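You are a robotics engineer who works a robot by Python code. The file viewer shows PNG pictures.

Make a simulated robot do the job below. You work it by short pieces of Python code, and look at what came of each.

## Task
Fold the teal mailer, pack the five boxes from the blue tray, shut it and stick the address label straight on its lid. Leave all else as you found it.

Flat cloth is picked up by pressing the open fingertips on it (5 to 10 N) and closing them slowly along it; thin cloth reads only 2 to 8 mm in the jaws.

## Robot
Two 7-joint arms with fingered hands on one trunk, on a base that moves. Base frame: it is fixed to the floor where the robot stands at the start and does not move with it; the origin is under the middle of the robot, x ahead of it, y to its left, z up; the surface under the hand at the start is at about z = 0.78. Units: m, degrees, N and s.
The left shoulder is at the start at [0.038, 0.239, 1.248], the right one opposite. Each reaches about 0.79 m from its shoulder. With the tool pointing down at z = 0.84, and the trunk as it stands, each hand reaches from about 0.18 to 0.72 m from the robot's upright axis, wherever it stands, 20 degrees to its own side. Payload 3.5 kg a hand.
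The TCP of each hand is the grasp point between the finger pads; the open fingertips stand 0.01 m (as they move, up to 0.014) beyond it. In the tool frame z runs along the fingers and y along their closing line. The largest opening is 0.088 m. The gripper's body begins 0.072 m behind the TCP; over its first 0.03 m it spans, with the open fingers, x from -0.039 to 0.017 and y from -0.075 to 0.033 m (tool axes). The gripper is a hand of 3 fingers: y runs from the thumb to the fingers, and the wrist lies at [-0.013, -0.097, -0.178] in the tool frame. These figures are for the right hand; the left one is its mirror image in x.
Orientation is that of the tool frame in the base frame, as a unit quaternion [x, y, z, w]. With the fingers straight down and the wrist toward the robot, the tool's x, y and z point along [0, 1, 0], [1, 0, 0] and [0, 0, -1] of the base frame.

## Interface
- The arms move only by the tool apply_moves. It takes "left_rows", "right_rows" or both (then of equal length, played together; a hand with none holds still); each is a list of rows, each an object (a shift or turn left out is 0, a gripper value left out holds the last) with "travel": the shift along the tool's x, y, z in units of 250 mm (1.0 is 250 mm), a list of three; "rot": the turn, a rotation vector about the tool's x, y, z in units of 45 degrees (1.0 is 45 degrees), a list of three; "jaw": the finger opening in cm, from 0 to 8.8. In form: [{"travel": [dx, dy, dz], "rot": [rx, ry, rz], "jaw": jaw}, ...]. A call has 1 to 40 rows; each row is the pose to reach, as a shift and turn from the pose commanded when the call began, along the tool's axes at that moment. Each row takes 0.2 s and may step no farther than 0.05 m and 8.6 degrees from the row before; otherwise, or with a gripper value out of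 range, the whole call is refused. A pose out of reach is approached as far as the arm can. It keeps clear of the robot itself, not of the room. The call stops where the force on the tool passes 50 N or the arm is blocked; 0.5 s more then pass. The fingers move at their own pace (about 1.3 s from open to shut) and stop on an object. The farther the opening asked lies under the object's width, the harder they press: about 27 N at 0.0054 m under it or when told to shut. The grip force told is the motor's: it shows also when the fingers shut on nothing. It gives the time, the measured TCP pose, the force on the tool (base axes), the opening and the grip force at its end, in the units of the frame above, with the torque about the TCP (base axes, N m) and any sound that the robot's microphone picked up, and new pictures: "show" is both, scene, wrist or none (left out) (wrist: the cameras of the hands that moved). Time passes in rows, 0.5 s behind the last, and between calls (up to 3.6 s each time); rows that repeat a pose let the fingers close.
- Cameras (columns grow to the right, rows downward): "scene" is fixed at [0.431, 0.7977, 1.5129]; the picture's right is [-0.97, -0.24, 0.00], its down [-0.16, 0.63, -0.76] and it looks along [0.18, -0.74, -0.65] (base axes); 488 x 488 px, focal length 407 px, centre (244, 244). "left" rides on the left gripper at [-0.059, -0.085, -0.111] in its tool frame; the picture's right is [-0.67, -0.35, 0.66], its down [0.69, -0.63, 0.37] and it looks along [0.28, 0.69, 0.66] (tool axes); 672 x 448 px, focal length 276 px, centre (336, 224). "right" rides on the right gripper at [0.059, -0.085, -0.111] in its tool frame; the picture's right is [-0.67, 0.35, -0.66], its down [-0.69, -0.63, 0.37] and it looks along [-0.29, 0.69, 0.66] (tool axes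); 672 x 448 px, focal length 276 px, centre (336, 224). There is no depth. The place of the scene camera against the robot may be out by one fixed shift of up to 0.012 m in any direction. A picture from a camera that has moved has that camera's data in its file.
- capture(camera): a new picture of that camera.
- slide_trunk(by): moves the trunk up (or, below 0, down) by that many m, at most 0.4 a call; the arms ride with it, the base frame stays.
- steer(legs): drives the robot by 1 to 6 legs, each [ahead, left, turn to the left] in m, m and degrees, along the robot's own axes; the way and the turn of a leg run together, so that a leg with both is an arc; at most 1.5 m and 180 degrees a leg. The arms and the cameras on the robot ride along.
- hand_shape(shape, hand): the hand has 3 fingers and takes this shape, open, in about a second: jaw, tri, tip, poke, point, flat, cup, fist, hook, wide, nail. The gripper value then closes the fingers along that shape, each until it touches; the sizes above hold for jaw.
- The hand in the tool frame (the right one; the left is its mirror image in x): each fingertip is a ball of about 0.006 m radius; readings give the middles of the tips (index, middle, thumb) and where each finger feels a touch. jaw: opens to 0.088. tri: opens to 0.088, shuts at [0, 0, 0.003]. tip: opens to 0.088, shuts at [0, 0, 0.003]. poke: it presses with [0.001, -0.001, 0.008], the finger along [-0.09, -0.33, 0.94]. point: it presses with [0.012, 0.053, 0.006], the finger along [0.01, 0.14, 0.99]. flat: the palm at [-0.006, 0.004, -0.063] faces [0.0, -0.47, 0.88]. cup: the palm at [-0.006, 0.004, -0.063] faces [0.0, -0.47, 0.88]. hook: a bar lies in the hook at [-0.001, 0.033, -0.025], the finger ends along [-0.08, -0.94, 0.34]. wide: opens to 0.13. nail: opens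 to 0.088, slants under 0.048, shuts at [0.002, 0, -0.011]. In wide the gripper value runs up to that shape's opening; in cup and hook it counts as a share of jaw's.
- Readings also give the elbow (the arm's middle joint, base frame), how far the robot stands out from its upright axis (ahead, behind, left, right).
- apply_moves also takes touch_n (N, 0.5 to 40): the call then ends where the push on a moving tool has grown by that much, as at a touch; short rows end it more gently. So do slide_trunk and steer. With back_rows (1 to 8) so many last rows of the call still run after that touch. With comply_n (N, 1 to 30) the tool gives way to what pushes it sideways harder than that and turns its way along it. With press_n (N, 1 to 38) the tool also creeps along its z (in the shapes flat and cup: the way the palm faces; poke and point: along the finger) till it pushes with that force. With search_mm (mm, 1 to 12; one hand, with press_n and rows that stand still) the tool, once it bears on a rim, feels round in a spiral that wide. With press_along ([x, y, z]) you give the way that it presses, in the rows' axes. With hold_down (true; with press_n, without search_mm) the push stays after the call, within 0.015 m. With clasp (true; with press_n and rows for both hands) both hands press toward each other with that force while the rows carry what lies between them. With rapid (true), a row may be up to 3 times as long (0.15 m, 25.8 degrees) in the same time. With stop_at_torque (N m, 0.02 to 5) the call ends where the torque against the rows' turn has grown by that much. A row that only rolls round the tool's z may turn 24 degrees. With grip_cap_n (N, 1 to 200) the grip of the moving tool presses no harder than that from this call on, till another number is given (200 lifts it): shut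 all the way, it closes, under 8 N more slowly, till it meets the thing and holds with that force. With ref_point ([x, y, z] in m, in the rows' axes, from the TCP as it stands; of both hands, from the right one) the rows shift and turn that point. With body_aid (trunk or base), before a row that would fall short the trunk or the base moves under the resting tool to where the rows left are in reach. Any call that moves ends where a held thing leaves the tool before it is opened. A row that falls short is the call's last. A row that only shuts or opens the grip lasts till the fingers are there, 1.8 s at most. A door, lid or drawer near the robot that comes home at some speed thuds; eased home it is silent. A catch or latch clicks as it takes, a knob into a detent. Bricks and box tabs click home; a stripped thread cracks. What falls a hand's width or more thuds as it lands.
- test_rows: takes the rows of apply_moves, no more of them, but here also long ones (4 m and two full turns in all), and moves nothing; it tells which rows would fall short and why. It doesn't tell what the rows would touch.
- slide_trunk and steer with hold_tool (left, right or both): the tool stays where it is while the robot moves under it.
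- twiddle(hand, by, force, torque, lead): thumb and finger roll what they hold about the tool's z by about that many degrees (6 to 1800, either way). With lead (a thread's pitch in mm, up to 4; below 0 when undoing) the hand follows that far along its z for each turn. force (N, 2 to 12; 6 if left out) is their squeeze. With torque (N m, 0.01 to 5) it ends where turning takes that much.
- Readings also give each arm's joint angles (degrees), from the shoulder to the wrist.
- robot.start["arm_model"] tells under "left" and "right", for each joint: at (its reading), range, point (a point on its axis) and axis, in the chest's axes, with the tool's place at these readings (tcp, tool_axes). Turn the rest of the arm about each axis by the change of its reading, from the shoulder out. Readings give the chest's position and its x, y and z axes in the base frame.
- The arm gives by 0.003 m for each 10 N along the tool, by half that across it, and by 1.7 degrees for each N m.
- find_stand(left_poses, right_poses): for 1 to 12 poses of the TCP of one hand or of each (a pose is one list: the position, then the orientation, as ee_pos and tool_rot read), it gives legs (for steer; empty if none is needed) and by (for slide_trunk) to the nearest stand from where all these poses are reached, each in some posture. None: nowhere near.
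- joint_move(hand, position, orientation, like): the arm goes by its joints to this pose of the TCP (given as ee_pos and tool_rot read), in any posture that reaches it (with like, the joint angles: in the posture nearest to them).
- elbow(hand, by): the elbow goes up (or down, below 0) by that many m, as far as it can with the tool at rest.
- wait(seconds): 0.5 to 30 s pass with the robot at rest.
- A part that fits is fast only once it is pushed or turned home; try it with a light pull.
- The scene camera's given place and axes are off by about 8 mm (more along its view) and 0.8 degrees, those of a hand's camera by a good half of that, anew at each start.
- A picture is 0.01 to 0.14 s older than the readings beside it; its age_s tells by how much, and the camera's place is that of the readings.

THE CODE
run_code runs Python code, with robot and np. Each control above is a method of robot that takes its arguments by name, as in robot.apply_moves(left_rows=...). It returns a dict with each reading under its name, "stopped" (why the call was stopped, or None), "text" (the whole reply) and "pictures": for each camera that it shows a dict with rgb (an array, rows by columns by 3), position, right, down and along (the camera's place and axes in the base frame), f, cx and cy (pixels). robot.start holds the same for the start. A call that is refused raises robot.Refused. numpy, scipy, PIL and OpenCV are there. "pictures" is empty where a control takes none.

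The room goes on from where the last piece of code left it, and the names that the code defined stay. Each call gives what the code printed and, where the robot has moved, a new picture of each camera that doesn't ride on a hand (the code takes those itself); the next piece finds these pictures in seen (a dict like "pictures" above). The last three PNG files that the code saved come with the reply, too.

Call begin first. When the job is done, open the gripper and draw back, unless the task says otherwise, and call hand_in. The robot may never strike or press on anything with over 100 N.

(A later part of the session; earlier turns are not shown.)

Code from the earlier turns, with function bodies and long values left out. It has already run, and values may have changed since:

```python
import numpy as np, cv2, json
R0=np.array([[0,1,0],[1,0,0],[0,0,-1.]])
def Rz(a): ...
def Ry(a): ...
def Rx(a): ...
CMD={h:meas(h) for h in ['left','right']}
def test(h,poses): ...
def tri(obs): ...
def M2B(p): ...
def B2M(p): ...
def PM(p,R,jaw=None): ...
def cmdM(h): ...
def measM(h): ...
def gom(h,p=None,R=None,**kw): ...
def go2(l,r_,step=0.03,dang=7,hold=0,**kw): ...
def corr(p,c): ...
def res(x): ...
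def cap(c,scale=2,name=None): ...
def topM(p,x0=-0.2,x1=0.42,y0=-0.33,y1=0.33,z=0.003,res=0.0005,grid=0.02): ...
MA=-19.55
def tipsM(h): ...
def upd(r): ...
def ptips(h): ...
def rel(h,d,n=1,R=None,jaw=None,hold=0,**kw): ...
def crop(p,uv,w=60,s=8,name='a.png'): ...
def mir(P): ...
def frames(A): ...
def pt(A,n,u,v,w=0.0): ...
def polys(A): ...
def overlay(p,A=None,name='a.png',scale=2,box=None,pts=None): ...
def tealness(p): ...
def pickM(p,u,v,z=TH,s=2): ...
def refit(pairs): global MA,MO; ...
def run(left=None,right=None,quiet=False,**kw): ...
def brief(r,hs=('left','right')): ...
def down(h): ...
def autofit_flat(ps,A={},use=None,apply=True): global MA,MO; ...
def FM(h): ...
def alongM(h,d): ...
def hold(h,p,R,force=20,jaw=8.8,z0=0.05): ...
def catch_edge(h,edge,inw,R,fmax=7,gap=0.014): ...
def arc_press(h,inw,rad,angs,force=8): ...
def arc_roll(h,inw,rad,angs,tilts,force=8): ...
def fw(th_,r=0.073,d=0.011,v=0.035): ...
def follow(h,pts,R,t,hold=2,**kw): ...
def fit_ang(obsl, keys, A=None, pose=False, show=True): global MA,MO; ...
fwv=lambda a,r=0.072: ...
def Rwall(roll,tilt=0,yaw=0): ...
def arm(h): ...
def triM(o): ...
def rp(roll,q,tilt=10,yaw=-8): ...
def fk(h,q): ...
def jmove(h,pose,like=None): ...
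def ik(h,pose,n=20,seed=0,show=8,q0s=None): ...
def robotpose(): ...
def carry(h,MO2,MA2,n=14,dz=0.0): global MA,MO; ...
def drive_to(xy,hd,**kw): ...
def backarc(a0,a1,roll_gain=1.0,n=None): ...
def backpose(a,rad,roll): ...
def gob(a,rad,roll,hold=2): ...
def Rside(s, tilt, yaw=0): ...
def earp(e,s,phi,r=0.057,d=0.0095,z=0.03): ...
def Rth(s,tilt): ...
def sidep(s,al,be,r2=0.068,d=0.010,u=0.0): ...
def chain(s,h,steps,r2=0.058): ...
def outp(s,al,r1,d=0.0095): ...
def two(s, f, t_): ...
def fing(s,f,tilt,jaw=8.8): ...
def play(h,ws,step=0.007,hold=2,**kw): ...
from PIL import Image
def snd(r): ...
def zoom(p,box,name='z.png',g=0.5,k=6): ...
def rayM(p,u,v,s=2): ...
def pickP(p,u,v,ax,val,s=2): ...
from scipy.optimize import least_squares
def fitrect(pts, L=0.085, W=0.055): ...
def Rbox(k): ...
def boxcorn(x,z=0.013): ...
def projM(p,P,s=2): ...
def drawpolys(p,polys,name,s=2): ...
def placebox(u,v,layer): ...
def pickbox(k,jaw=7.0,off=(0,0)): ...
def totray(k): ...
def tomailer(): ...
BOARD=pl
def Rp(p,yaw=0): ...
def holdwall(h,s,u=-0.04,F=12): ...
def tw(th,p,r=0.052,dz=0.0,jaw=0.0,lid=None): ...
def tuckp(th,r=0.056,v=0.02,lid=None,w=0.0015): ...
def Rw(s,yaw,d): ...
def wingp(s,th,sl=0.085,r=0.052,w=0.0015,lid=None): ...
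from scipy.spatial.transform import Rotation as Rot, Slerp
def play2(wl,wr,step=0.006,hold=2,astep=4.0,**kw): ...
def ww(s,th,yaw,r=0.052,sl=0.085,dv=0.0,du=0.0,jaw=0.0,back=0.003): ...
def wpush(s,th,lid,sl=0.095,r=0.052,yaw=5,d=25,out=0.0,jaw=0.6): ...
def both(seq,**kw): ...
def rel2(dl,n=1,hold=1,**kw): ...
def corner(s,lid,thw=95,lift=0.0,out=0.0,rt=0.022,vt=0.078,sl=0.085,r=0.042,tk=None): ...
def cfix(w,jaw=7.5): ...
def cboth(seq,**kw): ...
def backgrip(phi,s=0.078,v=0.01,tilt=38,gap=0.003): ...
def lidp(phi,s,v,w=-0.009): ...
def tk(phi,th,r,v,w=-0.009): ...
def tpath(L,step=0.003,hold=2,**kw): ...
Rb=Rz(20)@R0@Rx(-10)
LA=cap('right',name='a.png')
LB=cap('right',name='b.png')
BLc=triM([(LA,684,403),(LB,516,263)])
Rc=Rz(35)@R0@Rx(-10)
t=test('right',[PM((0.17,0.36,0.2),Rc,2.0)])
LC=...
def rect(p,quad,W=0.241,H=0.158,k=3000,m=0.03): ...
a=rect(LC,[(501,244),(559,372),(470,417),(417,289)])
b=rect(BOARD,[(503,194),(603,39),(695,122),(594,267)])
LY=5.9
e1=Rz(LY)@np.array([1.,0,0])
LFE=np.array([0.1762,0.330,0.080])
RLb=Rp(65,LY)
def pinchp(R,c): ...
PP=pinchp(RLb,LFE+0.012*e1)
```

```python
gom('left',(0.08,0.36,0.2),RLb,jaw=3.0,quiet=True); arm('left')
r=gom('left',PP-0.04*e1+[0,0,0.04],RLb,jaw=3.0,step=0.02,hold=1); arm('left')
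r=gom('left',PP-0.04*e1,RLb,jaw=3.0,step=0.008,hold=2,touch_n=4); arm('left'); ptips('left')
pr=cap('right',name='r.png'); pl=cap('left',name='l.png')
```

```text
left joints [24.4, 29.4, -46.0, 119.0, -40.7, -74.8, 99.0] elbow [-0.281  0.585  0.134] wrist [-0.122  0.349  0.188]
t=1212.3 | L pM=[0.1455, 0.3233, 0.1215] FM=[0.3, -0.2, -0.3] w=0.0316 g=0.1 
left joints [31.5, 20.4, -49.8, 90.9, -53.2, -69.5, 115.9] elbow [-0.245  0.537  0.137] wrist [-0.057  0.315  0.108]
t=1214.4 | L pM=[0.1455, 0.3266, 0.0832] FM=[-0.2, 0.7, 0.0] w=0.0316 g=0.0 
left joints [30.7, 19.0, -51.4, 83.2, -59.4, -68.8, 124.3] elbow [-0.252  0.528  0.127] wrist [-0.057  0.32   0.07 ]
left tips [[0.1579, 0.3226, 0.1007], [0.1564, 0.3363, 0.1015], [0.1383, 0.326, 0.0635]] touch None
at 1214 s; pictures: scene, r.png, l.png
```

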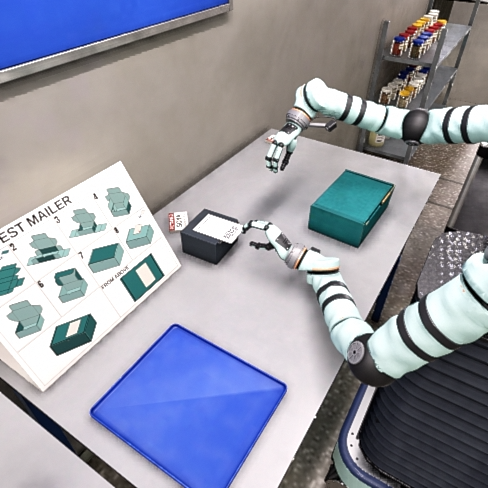

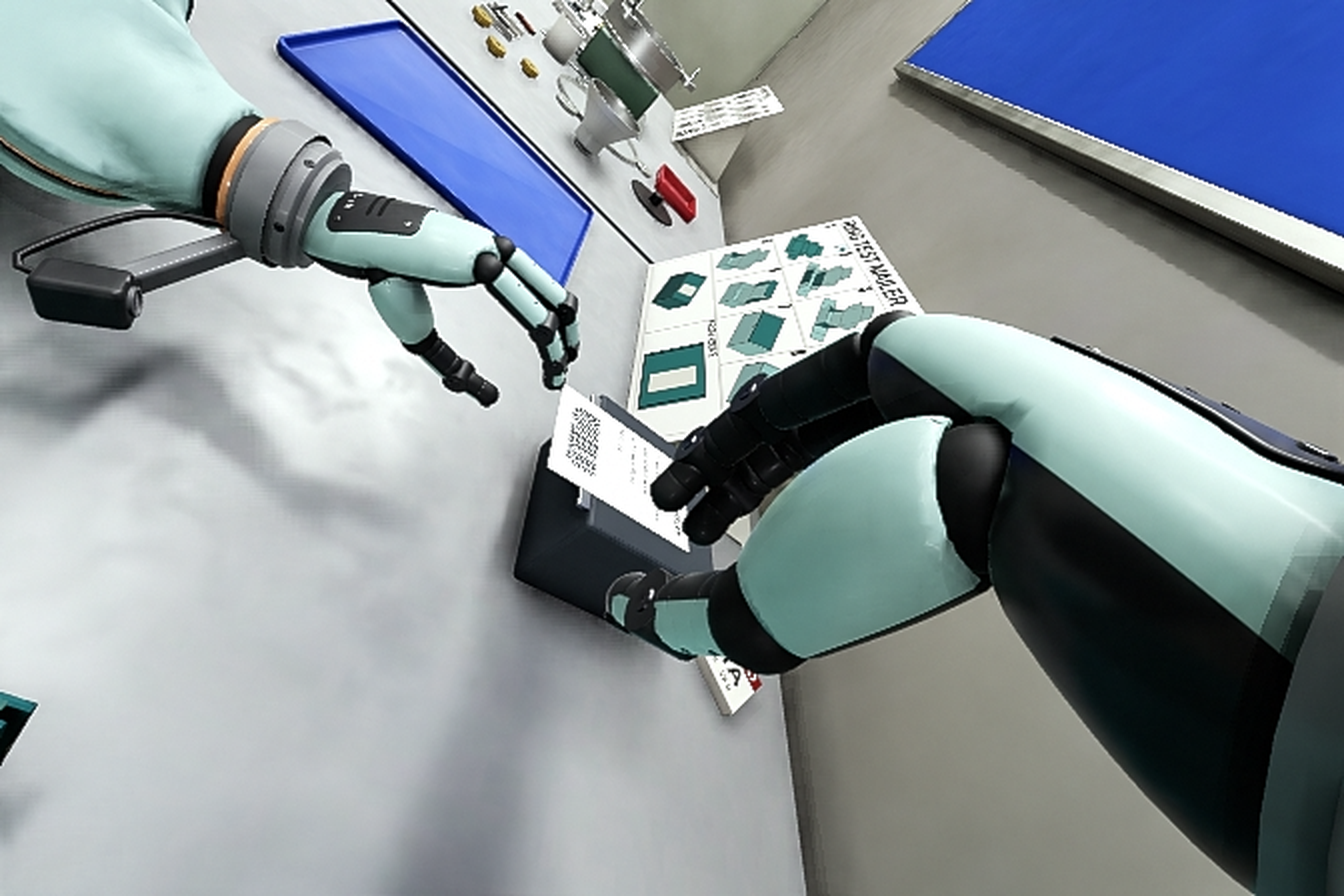

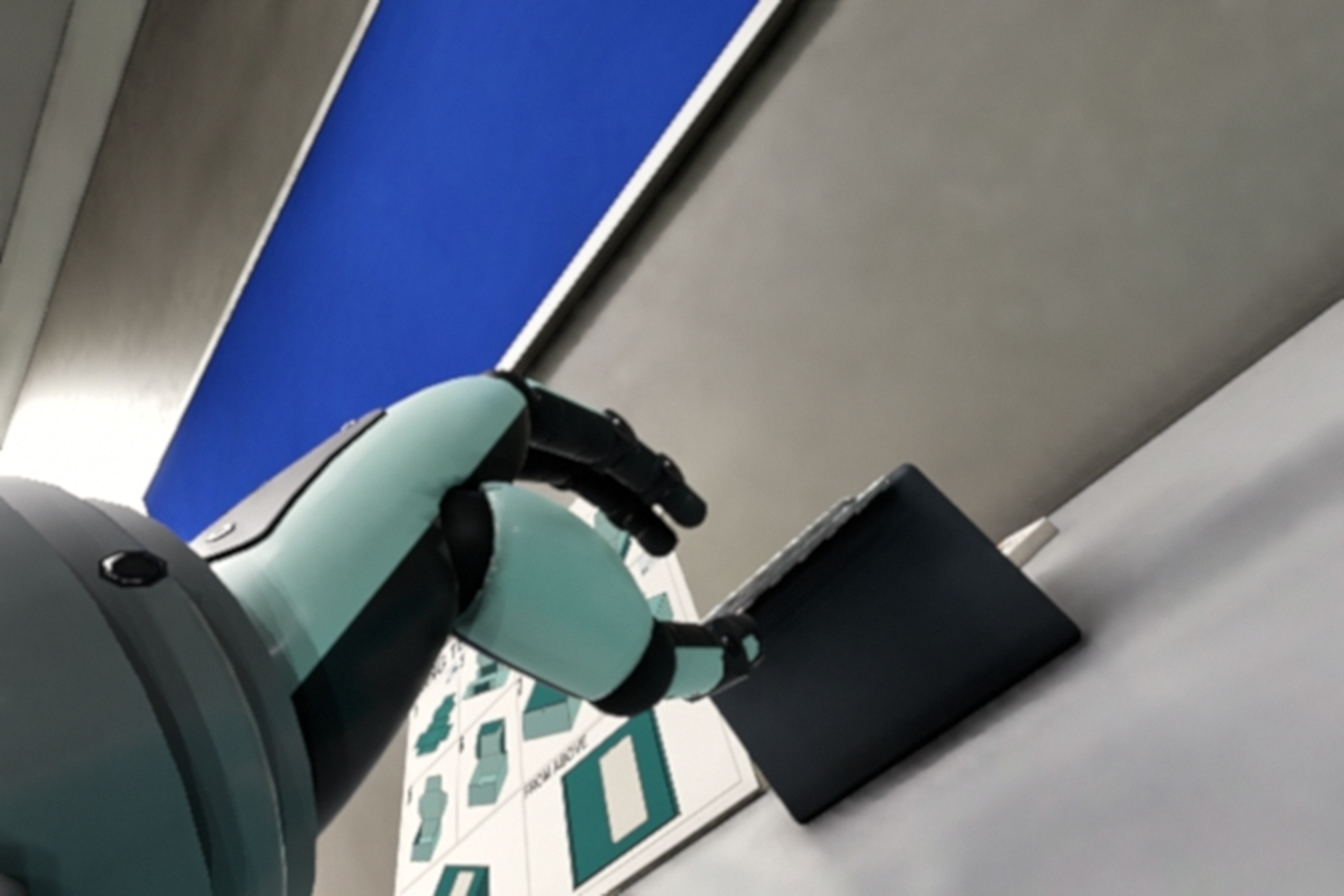

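```python
print([np.round(projM(pr,t)) for t in tipsM('left')], [np.round(projM(pr,q)) for q in ((0.1725,0.367,0.08),(0.180,0.293,0.08))])
print([np.round(projM(pl,q)) for q in ((0.1725,0.367,0.08),(0.180,0.293,0.08))])
PP=pinchp(RLb,LFE+0.014*e1)
r=gom('left',PP,RLb,jaw=3.0,step=0.005,hold=2,touch_n=2.5); ptips('left')
pr=cap('right',scale=0); pl=cap('left',scale=0); zoom(pr,(220,140,360,280),'a.png',g=0.8,k=6); zoom(pl,(280,180,480,360),'b.png',g=0.6,k=5)
```

```text
[array([552., 384.]), array([556., 369.]), array([486., 397.])] [array([564., 379.]), array([549., 461.])]
[array([664., 637.]), array([825., 496.])]
t=1217.2 | L pM=[0.1882, 0.3309, 0.0815] FM=[-0.2, -0.0, -0.1] w=0.0316 g=0.2 
left tips [[0.2007, 0.327, 0.099], [0.1991, 0.3407, 0.0997], [0.1811, 0.3303, 0.0618]] touch None
at 1217 s; pictures: scene, a.png, b.png
```

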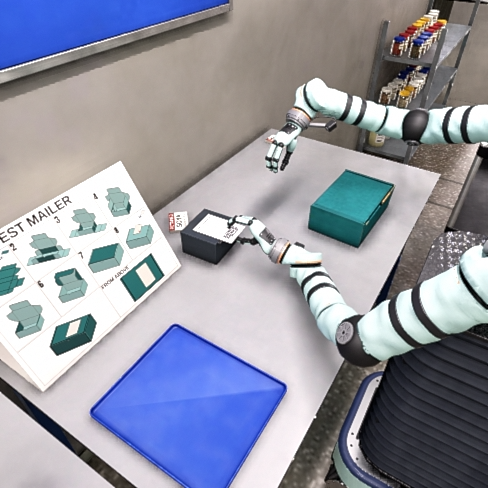

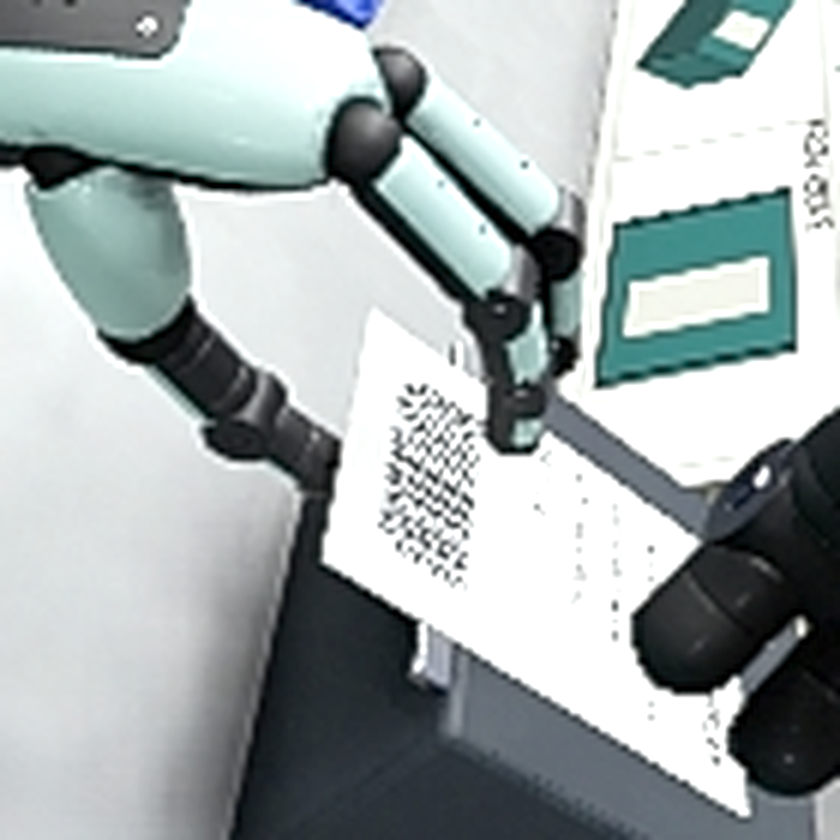

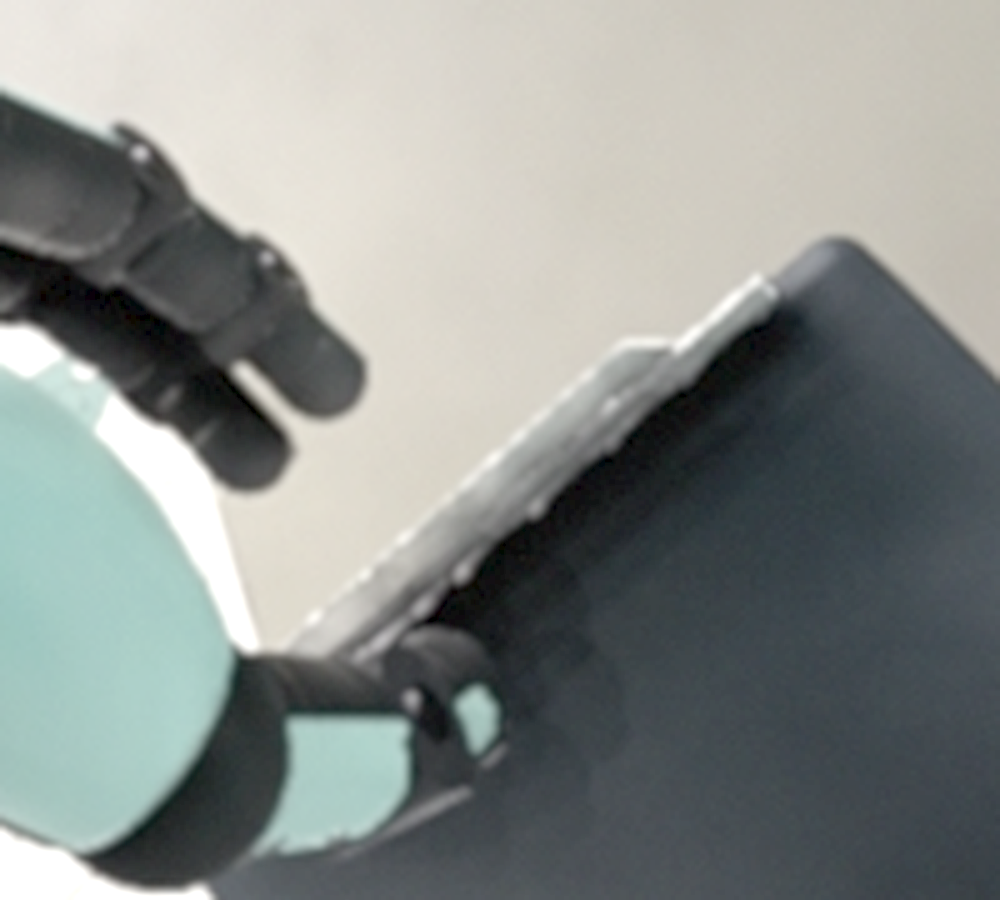

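```python
c=CMD['left']
r=run(left=[(c[0],c[1],2.0)]*2+[(c[0],c[1],1.0)]*2,grip_cap_n=7); ptips('left')
r=run(left=[(c[0],c[1],0.0)]*6,grip_cap_n=7); ptips('left')
pr=cap('right',scale=0); pl=cap('left',scale=0); zoom(pr,(220,140,360,280),'a.png',g=0.8,k=6); zoom(pl,(280,180,480,360),'b.png',g=0.6,k=5)
```

```text
t=1219.9 | L pM=[0.1876, 0.3311, 0.081] FM=[0.0, -0.0, 0.0] w=0.0090 g=0.2 
left tips [[0.195, 0.3267, 0.0888], [0.1937, 0.342, 0.0899], [0.1856, 0.3307, 0.0702]] touch None
t=1221.2 | L pM=[0.1873, 0.3312, 0.0815] FM=[0.4, 0.2, 0.4] w=0.0000 g=7.7 
left tips [[0.193, 0.3266, 0.0845], [0.1913, 0.3405, 0.0848], [0.1873, 0.3312, 0.0768]] touch [[0.1913, 0.3269, 0.0806], [0.1919, 0.3391, 0.082], [0.1837, 0.3317, 0.0807]]
at 1221 s; pictures: scene, a.png, b.png
```

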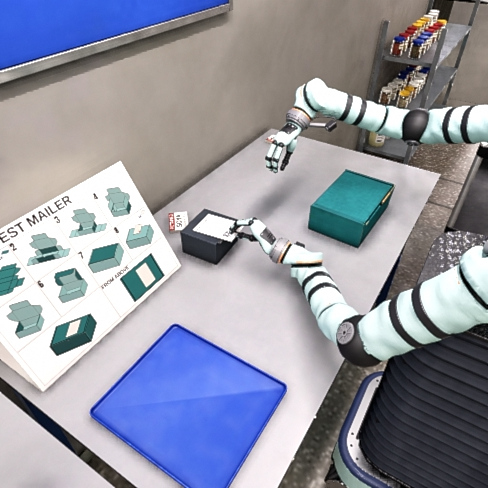

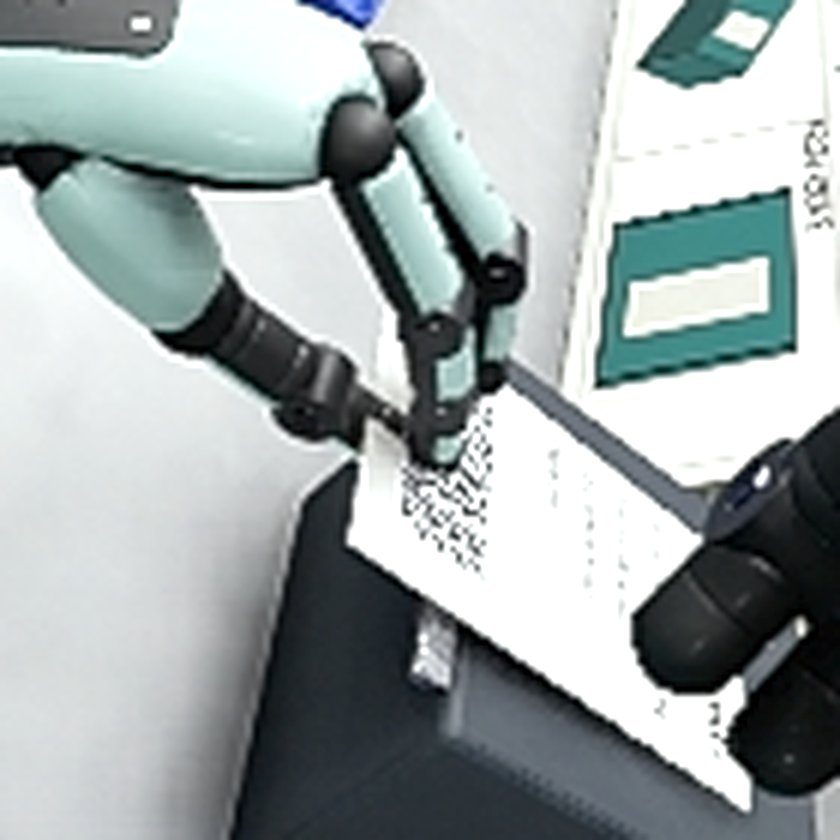

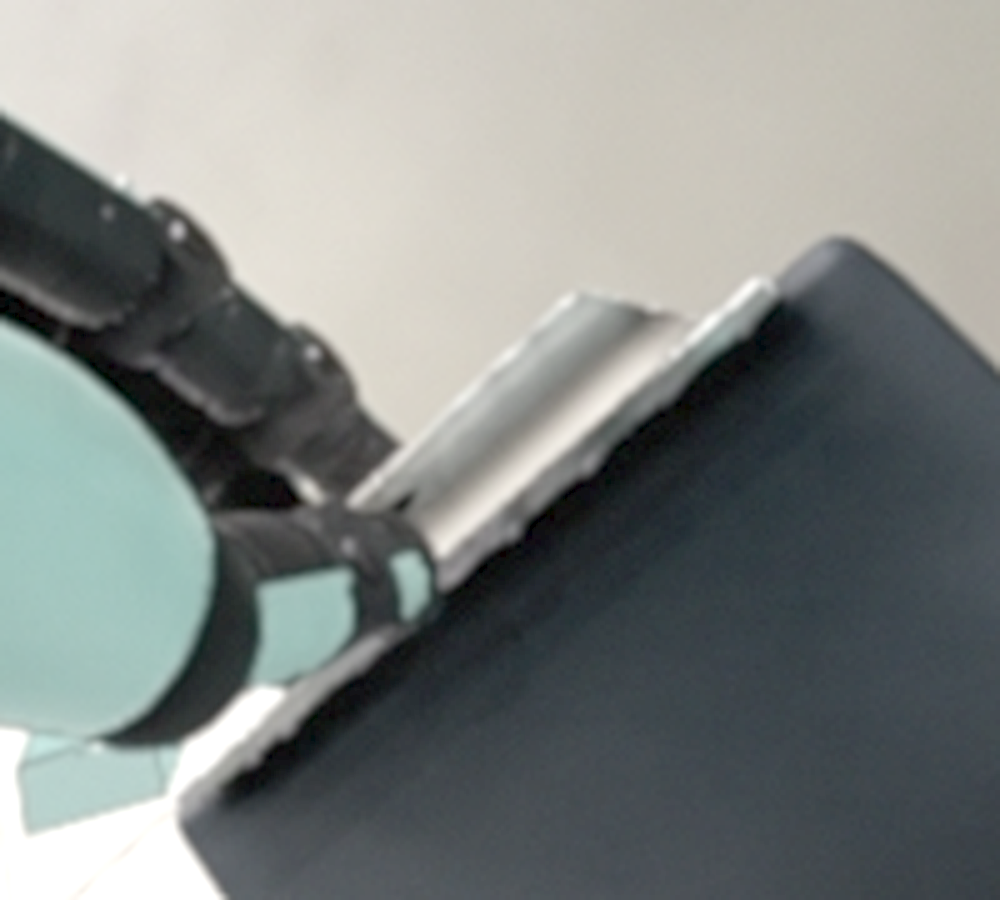

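```python
p0=cmdM('left')[0].copy()
for dz in (0.006,0.014,0.024):
    du=0.098-np.sqrt(0.098**2-dz**2)
    r=gom('left',p0+du*e1+[0,0,dz],RLb,step=0.002,hold=2,touch_n=4)
    if r['stopped']: break
ptips('left')
pr=cap('right',scale=0); pl=cap('left',scale=0); zoom(pr,(220,140,380,300),'a.png',g=0.8,k=6); zoom(pl,(280,180,500,380),'b.png',g=0.6,k=5)
```

```text
t=1222.6 | L pM=[0.1878, 0.3297, 0.088] FM=[-0.3, 0.0, 0.2] w=0.0000 g=6.9 
t=1224.2 | L pM=[0.1895, 0.3292, 0.0954] FM=[0.6, -0.0, -0.2] w=0.0000 g=7.0 
t=1226.0 | L pM=[0.1915, 0.3313, 0.1053] FM=[-0.1, -0.3, 0.4] w=0.0000 g=7.0 
left tips [[0.1973, 0.3267, 0.1083], [0.1956, 0.3406, 0.1086], [0.1914, 0.3313, 0.1008]] touch [[0.1952, 0.327, 0.1052], [0.1938, 0.3397, 0.1042], [0.1918, 0.3319, 0.1035]]
at 1226 s; pictures: scene, a.png, b.png
```

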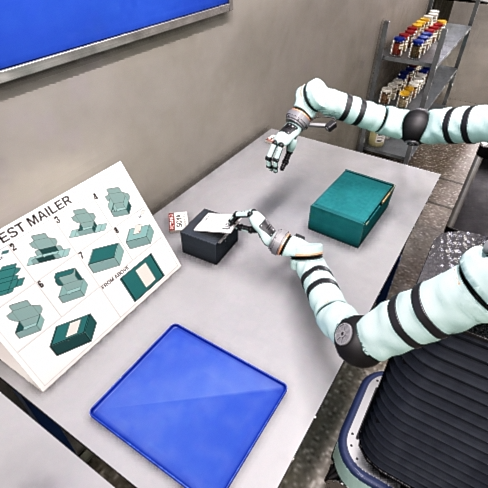

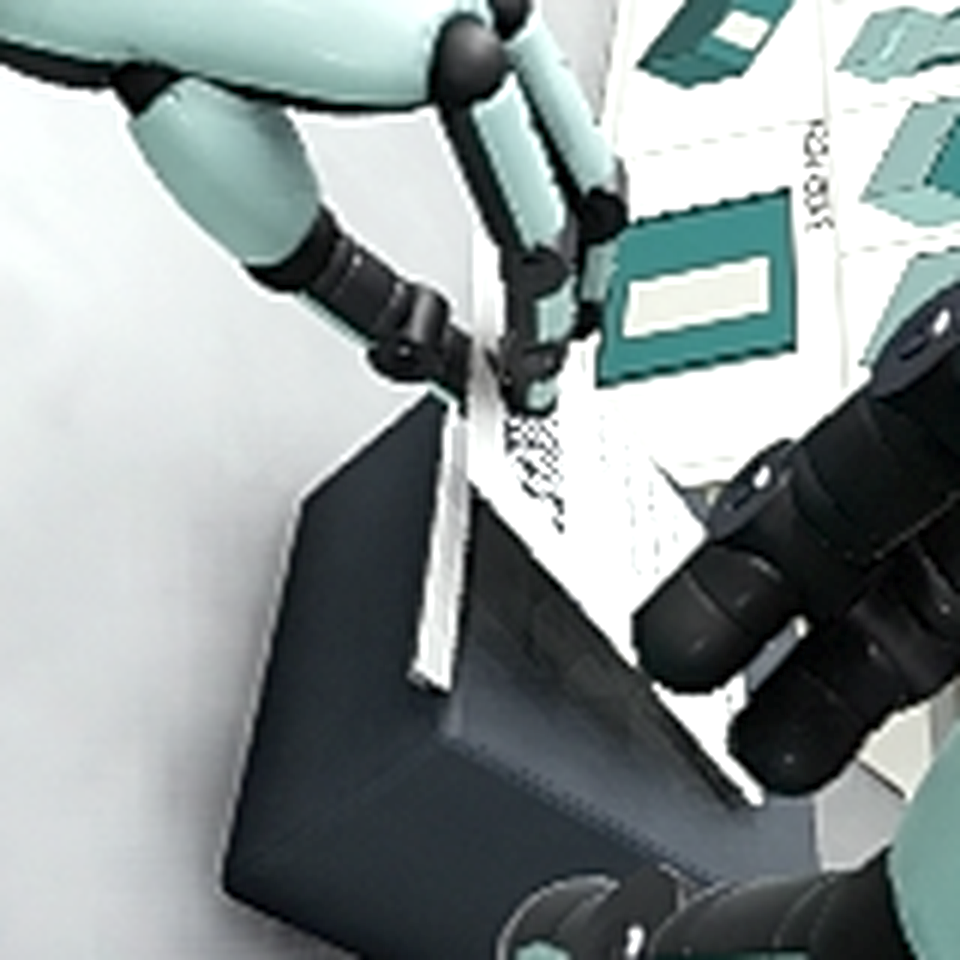

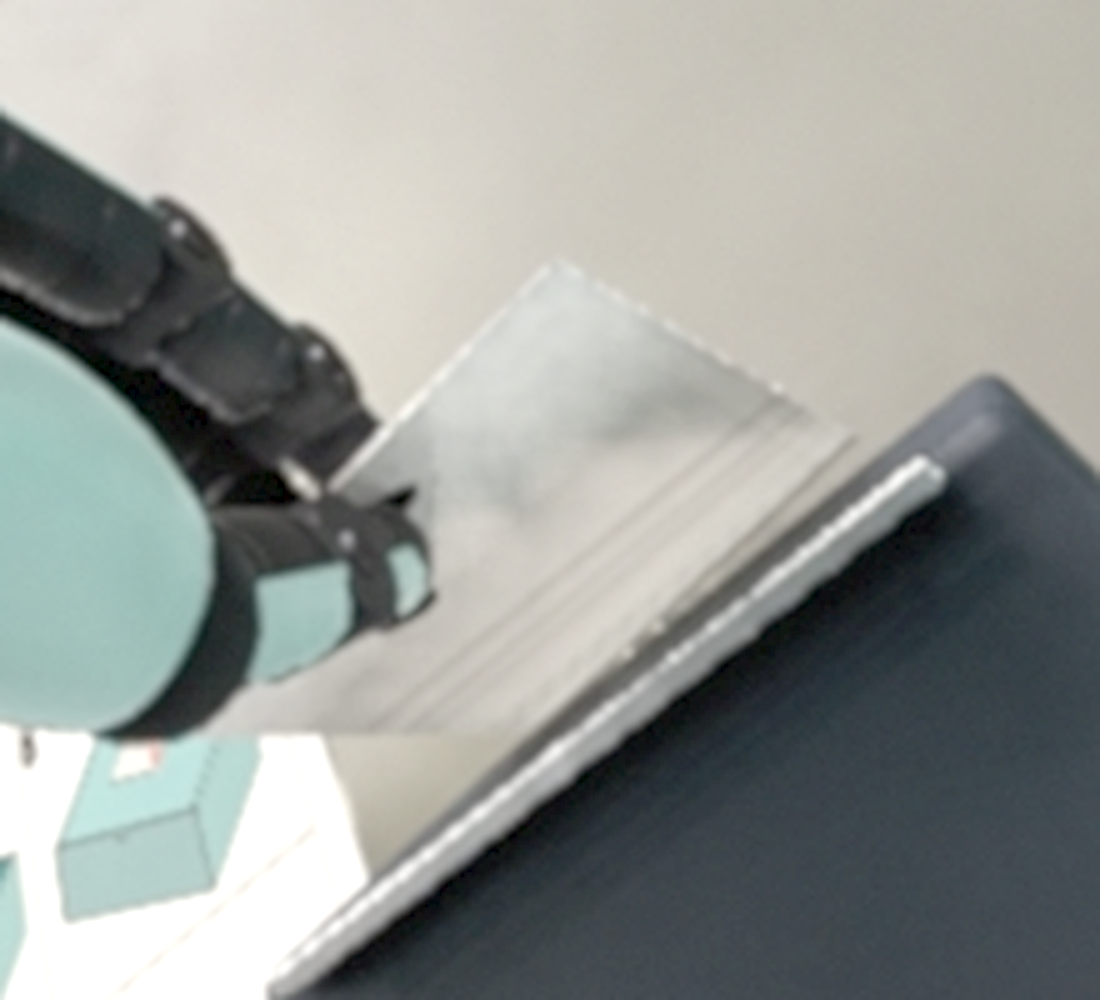

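```python
p1=cmdM('left')[0].copy()
r=gom('left',p1+[0.003,0,0.02],RLb,step=0.003,hold=1,touch_n=4)
r=gom('left',p1+[-0.01,0,0.07],RLb,step=0.006,hold=3,touch_n=4); ptips('left')
r=gom('right',(0.14,0.17,0.24),Rz(70)@R0@Rx(-10),hold=2)
pr=cap('right',name='a.png'); pl=cap('left',name='b.png')
```

```text
t=1227.9 | L pM=[0.1927, 0.3317, 0.1242] FM=[0.8, 0.3, 0.3] w=0.0000 g=7.2 
t=1230.7 | L pM=[0.1816, 0.3308, 0.1736] FM=[-0.1, 0.1, 0.1] w=0.0000 g=6.8 
left tips [[0.1874, 0.3262, 0.1766], [0.1857, 0.3401, 0.1769], [0.1815, 0.3308, 0.1691]] touch [[0.1853, 0.3262, 0.1735], [0.1843, 0.3385, 0.1718], [0.1834, 0.3308, 0.1736]]
t=1232.3 | R pM=[0.1399, 0.1708, 0.2395] FM=[-0.3, -0.2, 0.1] w=0.0199 g=0.1
at 1232 s; pictures: scene, a.png, b.png
```

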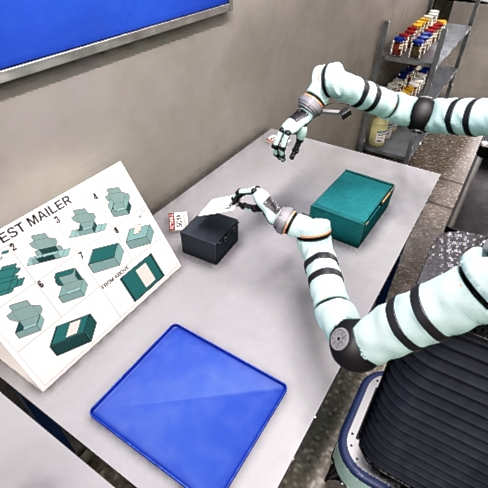

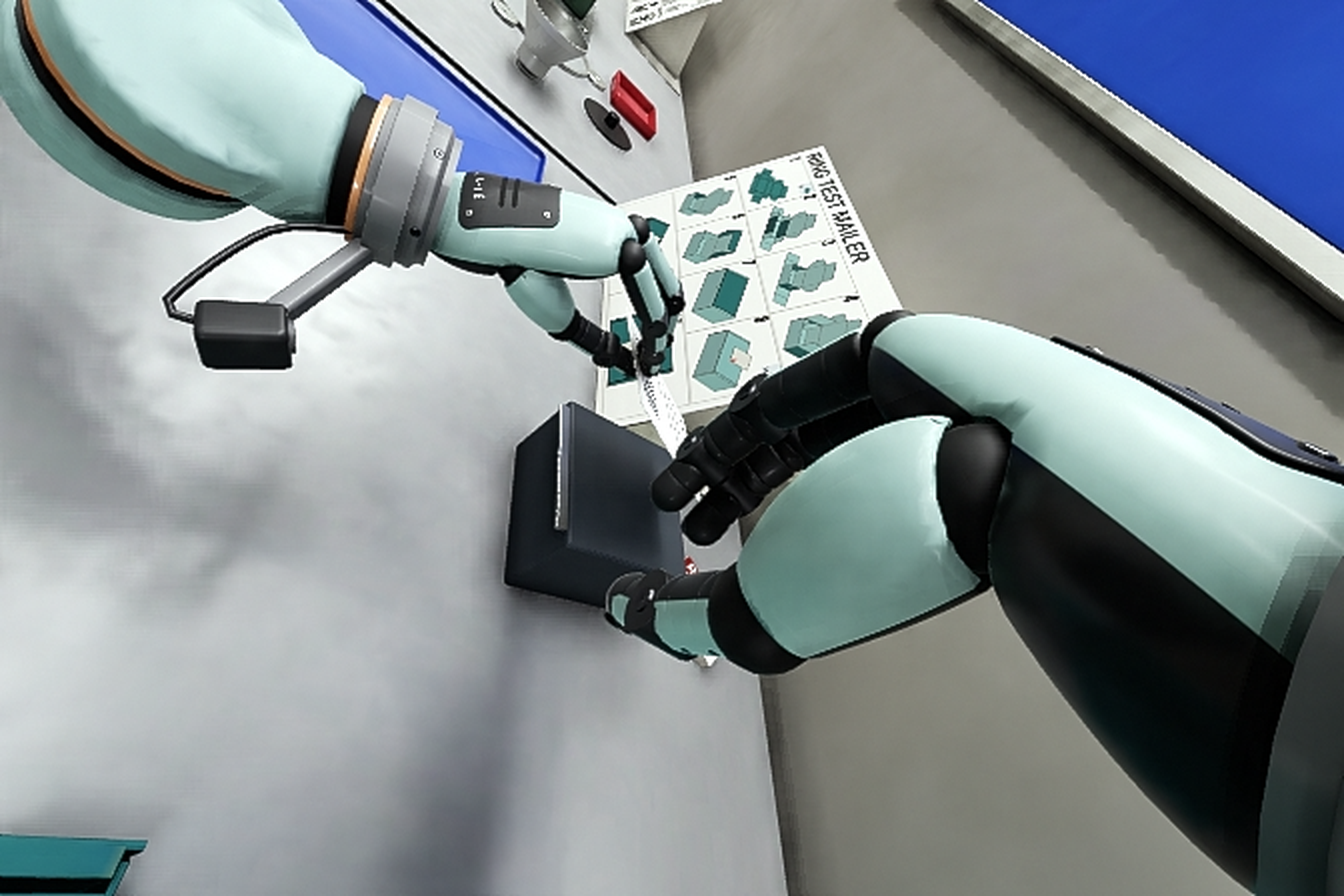

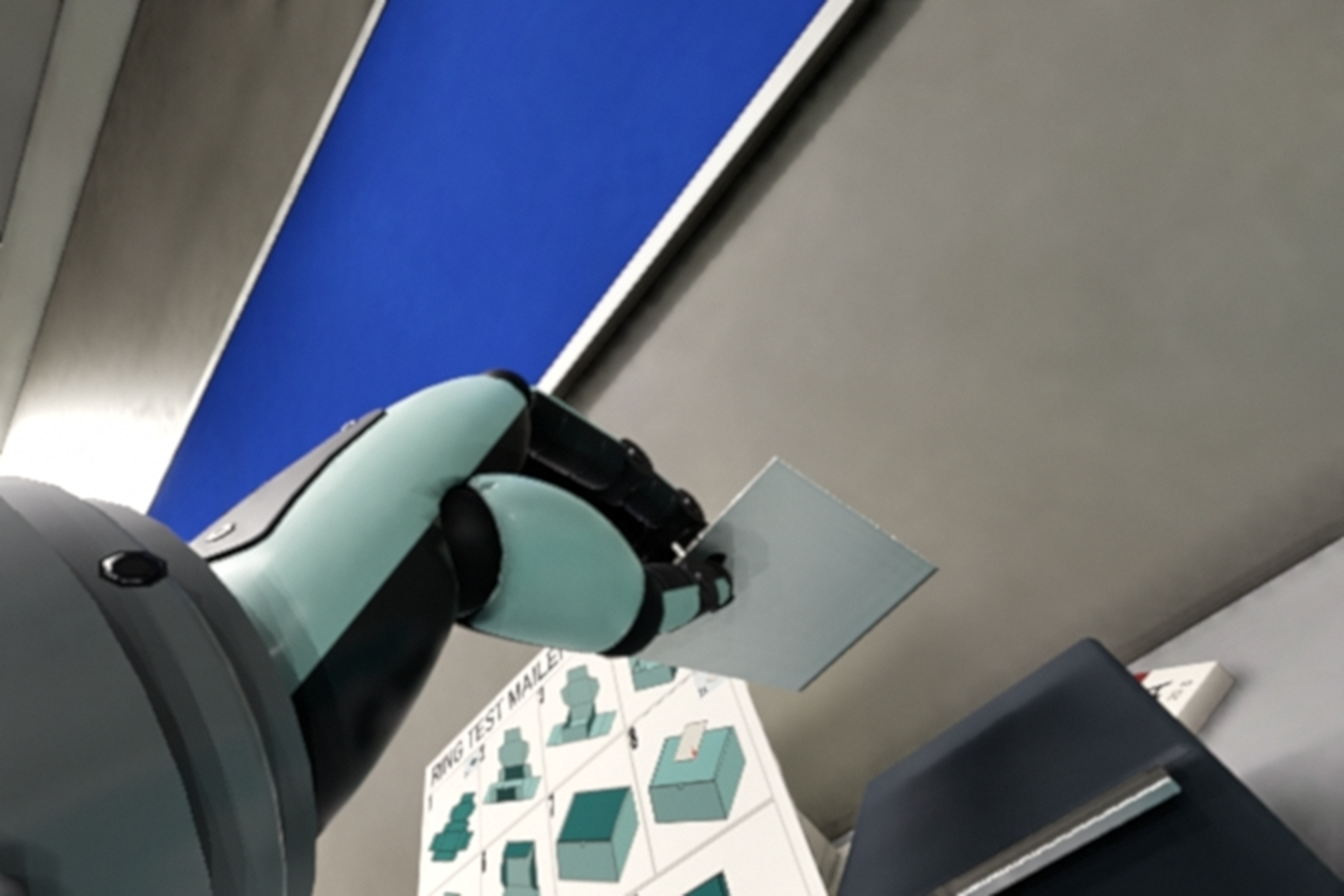

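```python
pl1=pl
r=gom('right',(0.26,0.24,0.27),Rz(75)@R0,hold=2); V1=cap('right',name='a.png'); arm('right')
r=gom('right',(0.2,0.22,0.27),Rz(20)@R0@Rx(5),hold=2); V2=cap('right',name='b.png')
V3=cap('scene',scale=0); zoom(V3,(185,175,265,235),'c.png',g=1,k=10)
```

```text
!! off target right [-0.0232 -0.0036 -0.0066] 2.1
t=1234.1 | R pM=[0.2397, 0.2282, 0.2634] FM=[-0.0, -0.4, -0.7] w=0.0199 g=0.0 right hand out of reach, approached as far as the arm can: row 5 (row 5: the arm is stretched; short by 0.03 m and 2.0 degrees)
right joints [97.4, 13.2, -34.5, 13.1, 110.6, -89.3, -31.2] elbow [-0.061  0.056  0.42 ] wrist [0.224 0.126 0.438]
t=1236.4 | R pM=[0.1963, 0.2189, 0.2711] FM=[-0.0, -0.0, 0.1] w=0.0199 g=0.0
at 1236 s; pictures: scene, a.png, b.png, c.png
```

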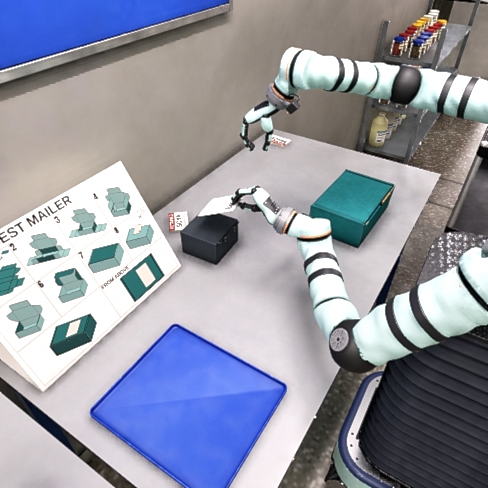

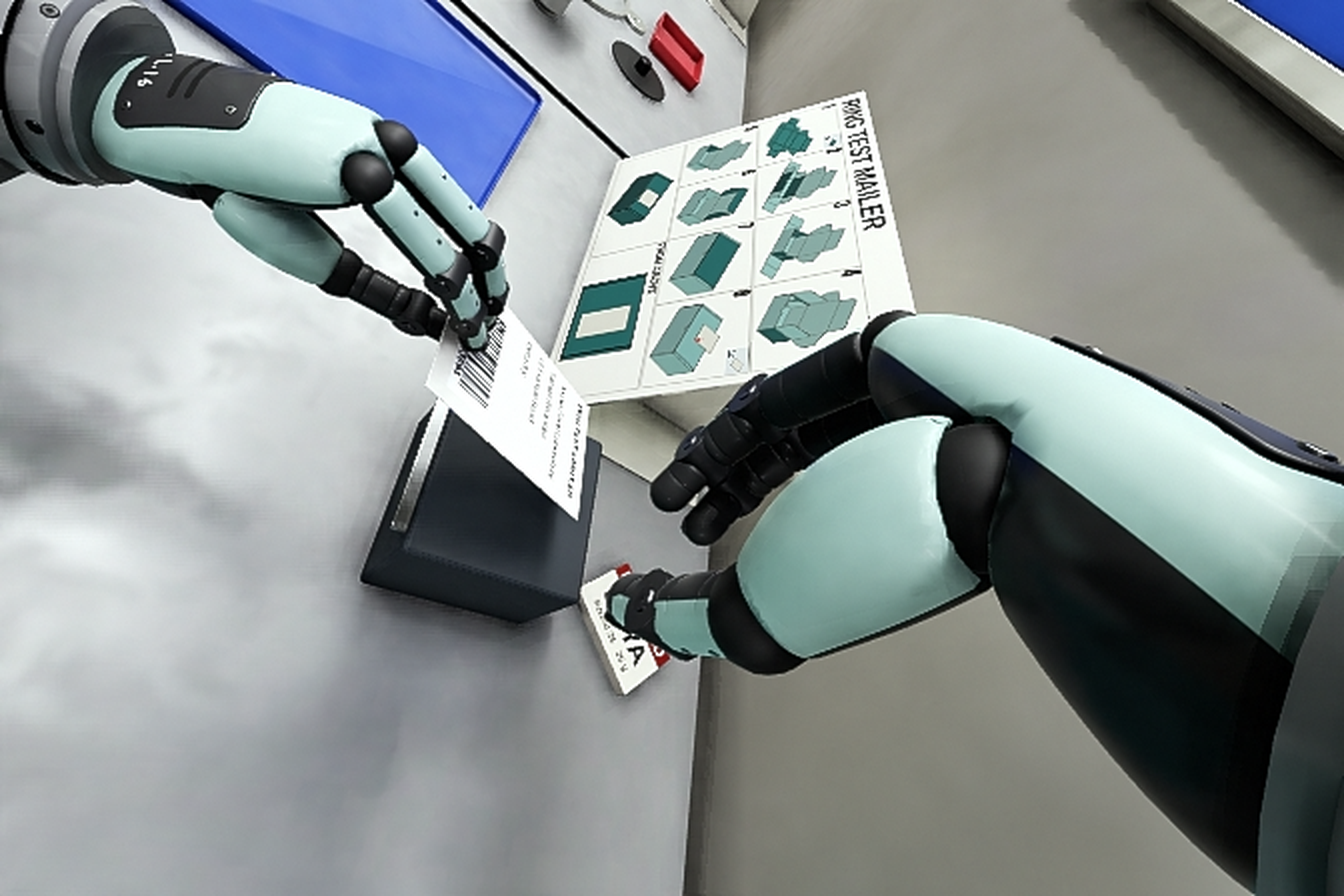

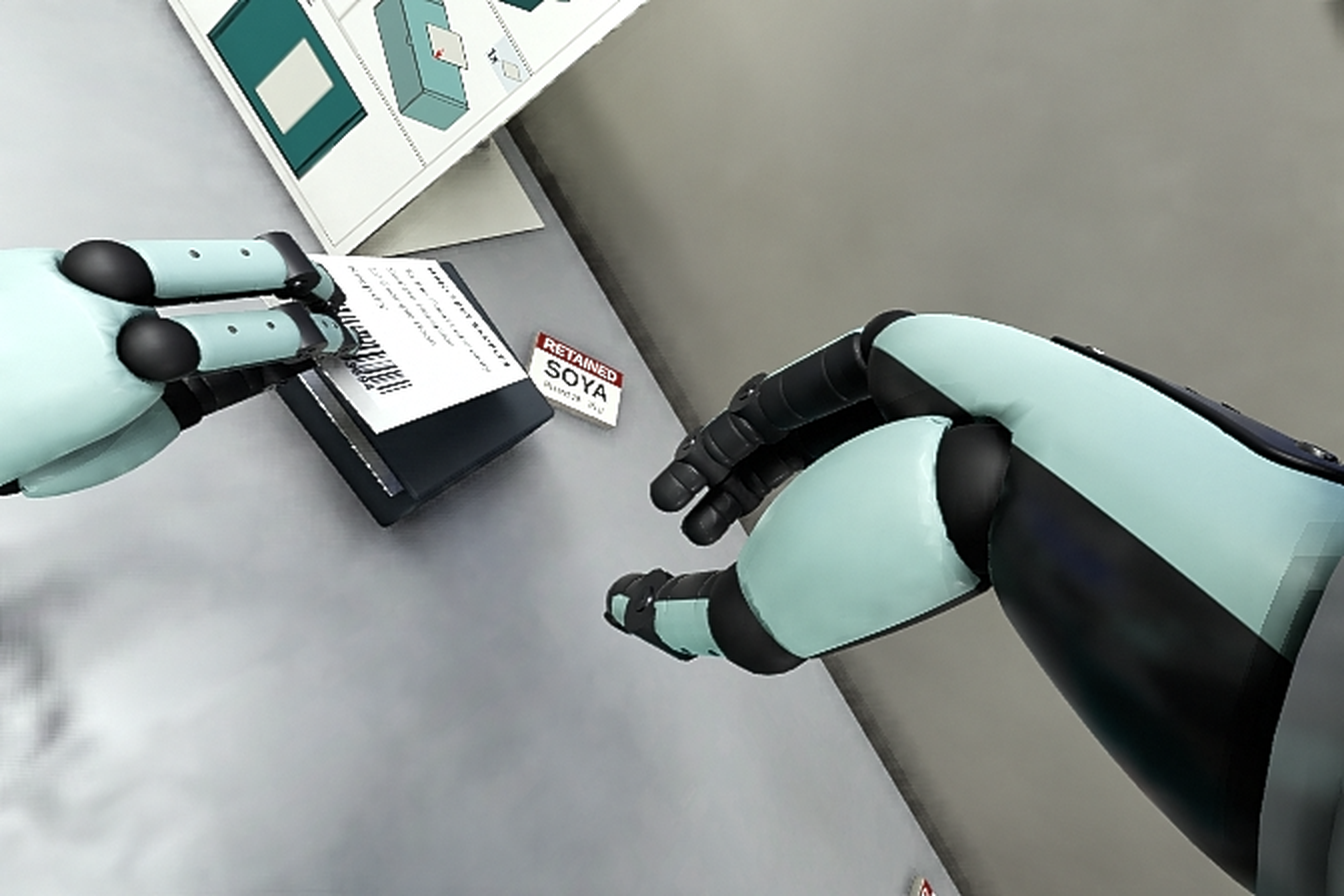

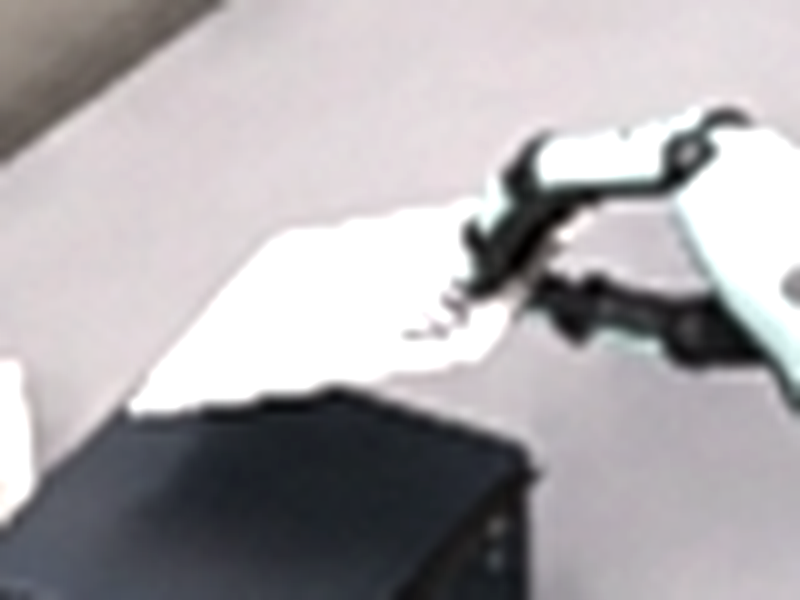

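```python
LL,LW=0.1125,0.075
LCN={'FL':(-1,1),'FR':(-1,-1),'BR':(1,-1),'BL':(1,1)}
def labc(c,R,n): return c+R@np.array([LCN[n][0]*LL/2,LCN[n][1]*LW/2,0])
def fitlab(ob,c0,R0_):
    def f(x):
        c=c0+x[:3]/1000; R=Rot.from_rotvec(np.radians(x[3:6])).as_matrix()@R0_
        return np.concatenate([(np.array(projM(p,labc(c,R,n)))-[a,b])*w for p,n,a,b,w in ob])
    s=least_squares(f,np.zeros(6)); c=c0+s.x[:3]/1000; R=Rot.from_rotvec(np.radians(s.x[3:6])).as_matrix()@R0_
    print('c',np.round(c,4),'yaw,pitch,roll',np.round(Rot.from_matrix(R).as_euler('ZYX',degrees=True),1),'res',np.round(s.fun,1).tolist()); return c,R
obR=[(V1,'FR',425,386,1),(V1,'BR',577,519,1),(V1,'BL',589,406,1),(V2,'FR',376,433,1),(V2,'BR',526,378,1),(V2,'BL',437,261,1)]
obL=[(pl1,'FR',776,457,1),(pl1,'BR',938,569,1),(pl1,'BL',799,691,1)]
obS=[(V3,'BL',395.6,432,1),(V3,'BR',424.6,397,1),(V3,'FL',465.6,422,1)]
c0=np.array([0.22,0.335,0.155]); Ri=Rz(6)@Ry(25)
cR,RR_=fitlab(obR,c0,Ri); cL,RL_=fitlab(obL,c0,Ri); cA,RA_=fitlab(obR+obL+obS,c0,Ri)
pT,RTl=measM('left'); print(pT)
for n,(a,b) in {'FR':((425,386),(376,433)),'BR':((577,519),(526,378)),'BL':((589,406),(437,261))}.items(): print(n,triM([(V1,)+a,(V2,)+b]))
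LABT=(RTl.T@(cA-pT),RTl.T@RA_); print(np.round(LABT[0],4),np.round(LABT[1],3))
```

```text
c [0.2235 0.335  0.1572] yaw,pitch,roll [ 5.6 27.1 -2.9] res [4.2, -0.5, 2.0, -0.1, 2.9, 0.8, -2.2, 3.5, -0.9, 2.1, -2.6, 0.6]
c [0.2216 0.332  0.1548] yaw,pitch,roll [ 6.1 27.  -3.6] res [0.0, 0.0, -0.0, 0.0, 0.0, 0.0]
c [0.2241 0.3343 0.1553] yaw,pitch,roll [ 5.9 27.2 -3.5] res [4.2, 4.4, 1.5, 2.2, 0.8, 3.3, 0.9, 6.0, -0.5, 3.5, -3.0, 3.8, -5.2, 4.6, -4.5, 1.5, -2.5, -0.7, 1.3, -3.0, 2.5, -0.6, 0.5, -3.6]
[0.18172783 0.33106138 0.1734    ]
[0.1783 0.2932 0.184 ] [array([ 2.1, -0.1]), array([-1.4,  1.6])]
FR [0.17832301 0.29317626 0.18396644]
[0.2782 0.3032 0.1327] [array([ 1. , -0.2]), array([-0.7,  0.8])]
BR [0.27818152 0.30323788 0.13270922]
[0.2667 0.3747 0.1331] [array([ 1.1, -0.2]), array([-0.9,  1. ])]
BL [0.26667625 0.37468843 0.13311782]
[-0.0014  0.0016  0.0461] [[-0.006  0.998  0.06 ]
 [-0.038 -0.06   0.997]
 [ 0.999  0.003  0.038]]
at 1236 s; pictures: none, as the robot has not moved
```

```python
LABT=(RTl.T@((cA+cL)/2-pT),RTl.T@RA_)
def hand_for(c,Rl):
    R=Rl@LABT[1].T; return c-R@LABT[0],R
def lay(inc,h=0.0,far=(0.0565,-0.020,0.0893),yaw=0,mis=0):
    Rl=Rz(yaw)@Ry(inc); c=np.array(far)+[0,0,h]-Rl@np.array([LL/2,0,0])
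    p,R=hand_for(c,Rl)
    if mis:
        g=p+R@np.array([0,0,0.003]); R=Rz(yaw)@Ry(mis)@Rz(-yaw)@R; p=g-R@np.array([0,0,0.003])
    return p,R
p,R=lay(27); print(np.round(p,4),np.round(R,3))
def pose7(p,R):
    return list(map(float,M2B(p)))+Rot.from_matrix(Rz(MA)@R).as_quat().tolist()
fs=robot.find_stand(left_poses=[pose7(*lay(27,0.05)),pose7(*lay(27)),pose7(*lay(13,mis=14)),pose7(p+[-0.05,0,0],R)],right_poses=[pose7((0.048,-0.02,0.1),Rz(80)@R0)]*2+[pose7((0.0,-0.12,0.2),Rz(80)@R0)]*2)
print(fs['text']); print(B2M(robotpose()[0]))
```

```text
[-0.0348 -0.0177  0.1332] [[ 0.022  0.419  0.908]
 [ 0.998 -0.06   0.003]
 [ 0.056  0.906 -0.42 ]]
legs: [[0.0, -0.15, 0.0]]
by: 0.0
[-0.42777184  0.21705194  0.        ]
at 1236 s; pictures: scene
```

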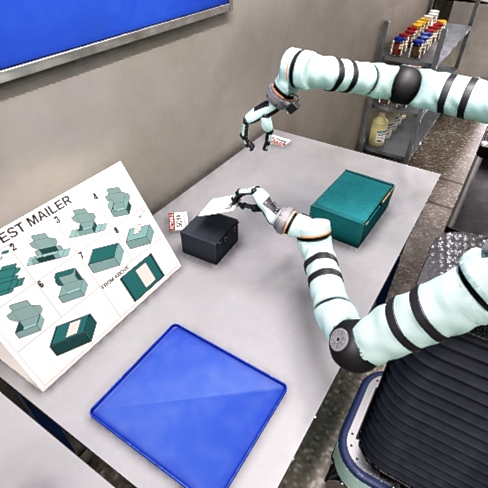

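```python
gom('right',(0.1,0.03,0.27),Rz(50)@R0,quiet=True)
r=gom('left',(0.13,0.33,0.22),RLb,step=0.015); arm('left')
drive_to(M2B([-0.55,0.0,0])[:2],-18.8)
ptips('left')
test('left',[PM(*lay(27,0.06),None),PM(*lay(27),None),PM(*lay(13,mis=14),None),PM(lay(13,mis=14)[0]+[-0.06,0,0.01],lay(13,mis=14)[1],None)])
```

```text
t=1239.9 | L pM=[0.1303, 0.3287, 0.2201] FM=[-0.4, -0.1, 0.0] w=0.0000 g=7.5 
left joints [32.8, 23.3, -44.0, 109.8, -37.5, -72.8, 95.8] elbow [-0.237  0.55   0.14 ] wrist [-0.072  0.321  0.207]
t=1242.3 | L pM=[0.0098, 0.1114, 0.2199] FM=[0.4, -1.0, 0.4] w=0.0000 g=7.0 | R pM=[-0.025, -0.1906, 0.2669] FM=[0.3, -0.1, -0.1] w=0.0199 g=0.0 
[-0.1733, -0.0392, -18.8] [-0.55  -0.001  0.   ]
left tips [[0.0155, 0.1068, 0.2229], [0.0123, 0.1209, 0.2221], [0.0099, 0.1109, 0.2153]] touch [[0.0136, 0.1064, 0.2189], [0.0118, 0.1191, 0.2187], [0.012, 0.111, 0.2189]]
every row is in reach
left fingertips at the last pose, as now bent (base frame): [[0.24, -0.226, 0.904], [0.245, -0.212, 0.904], [0.237, -0.22, 0.897]]
at 1242 s; pictures: scene
```

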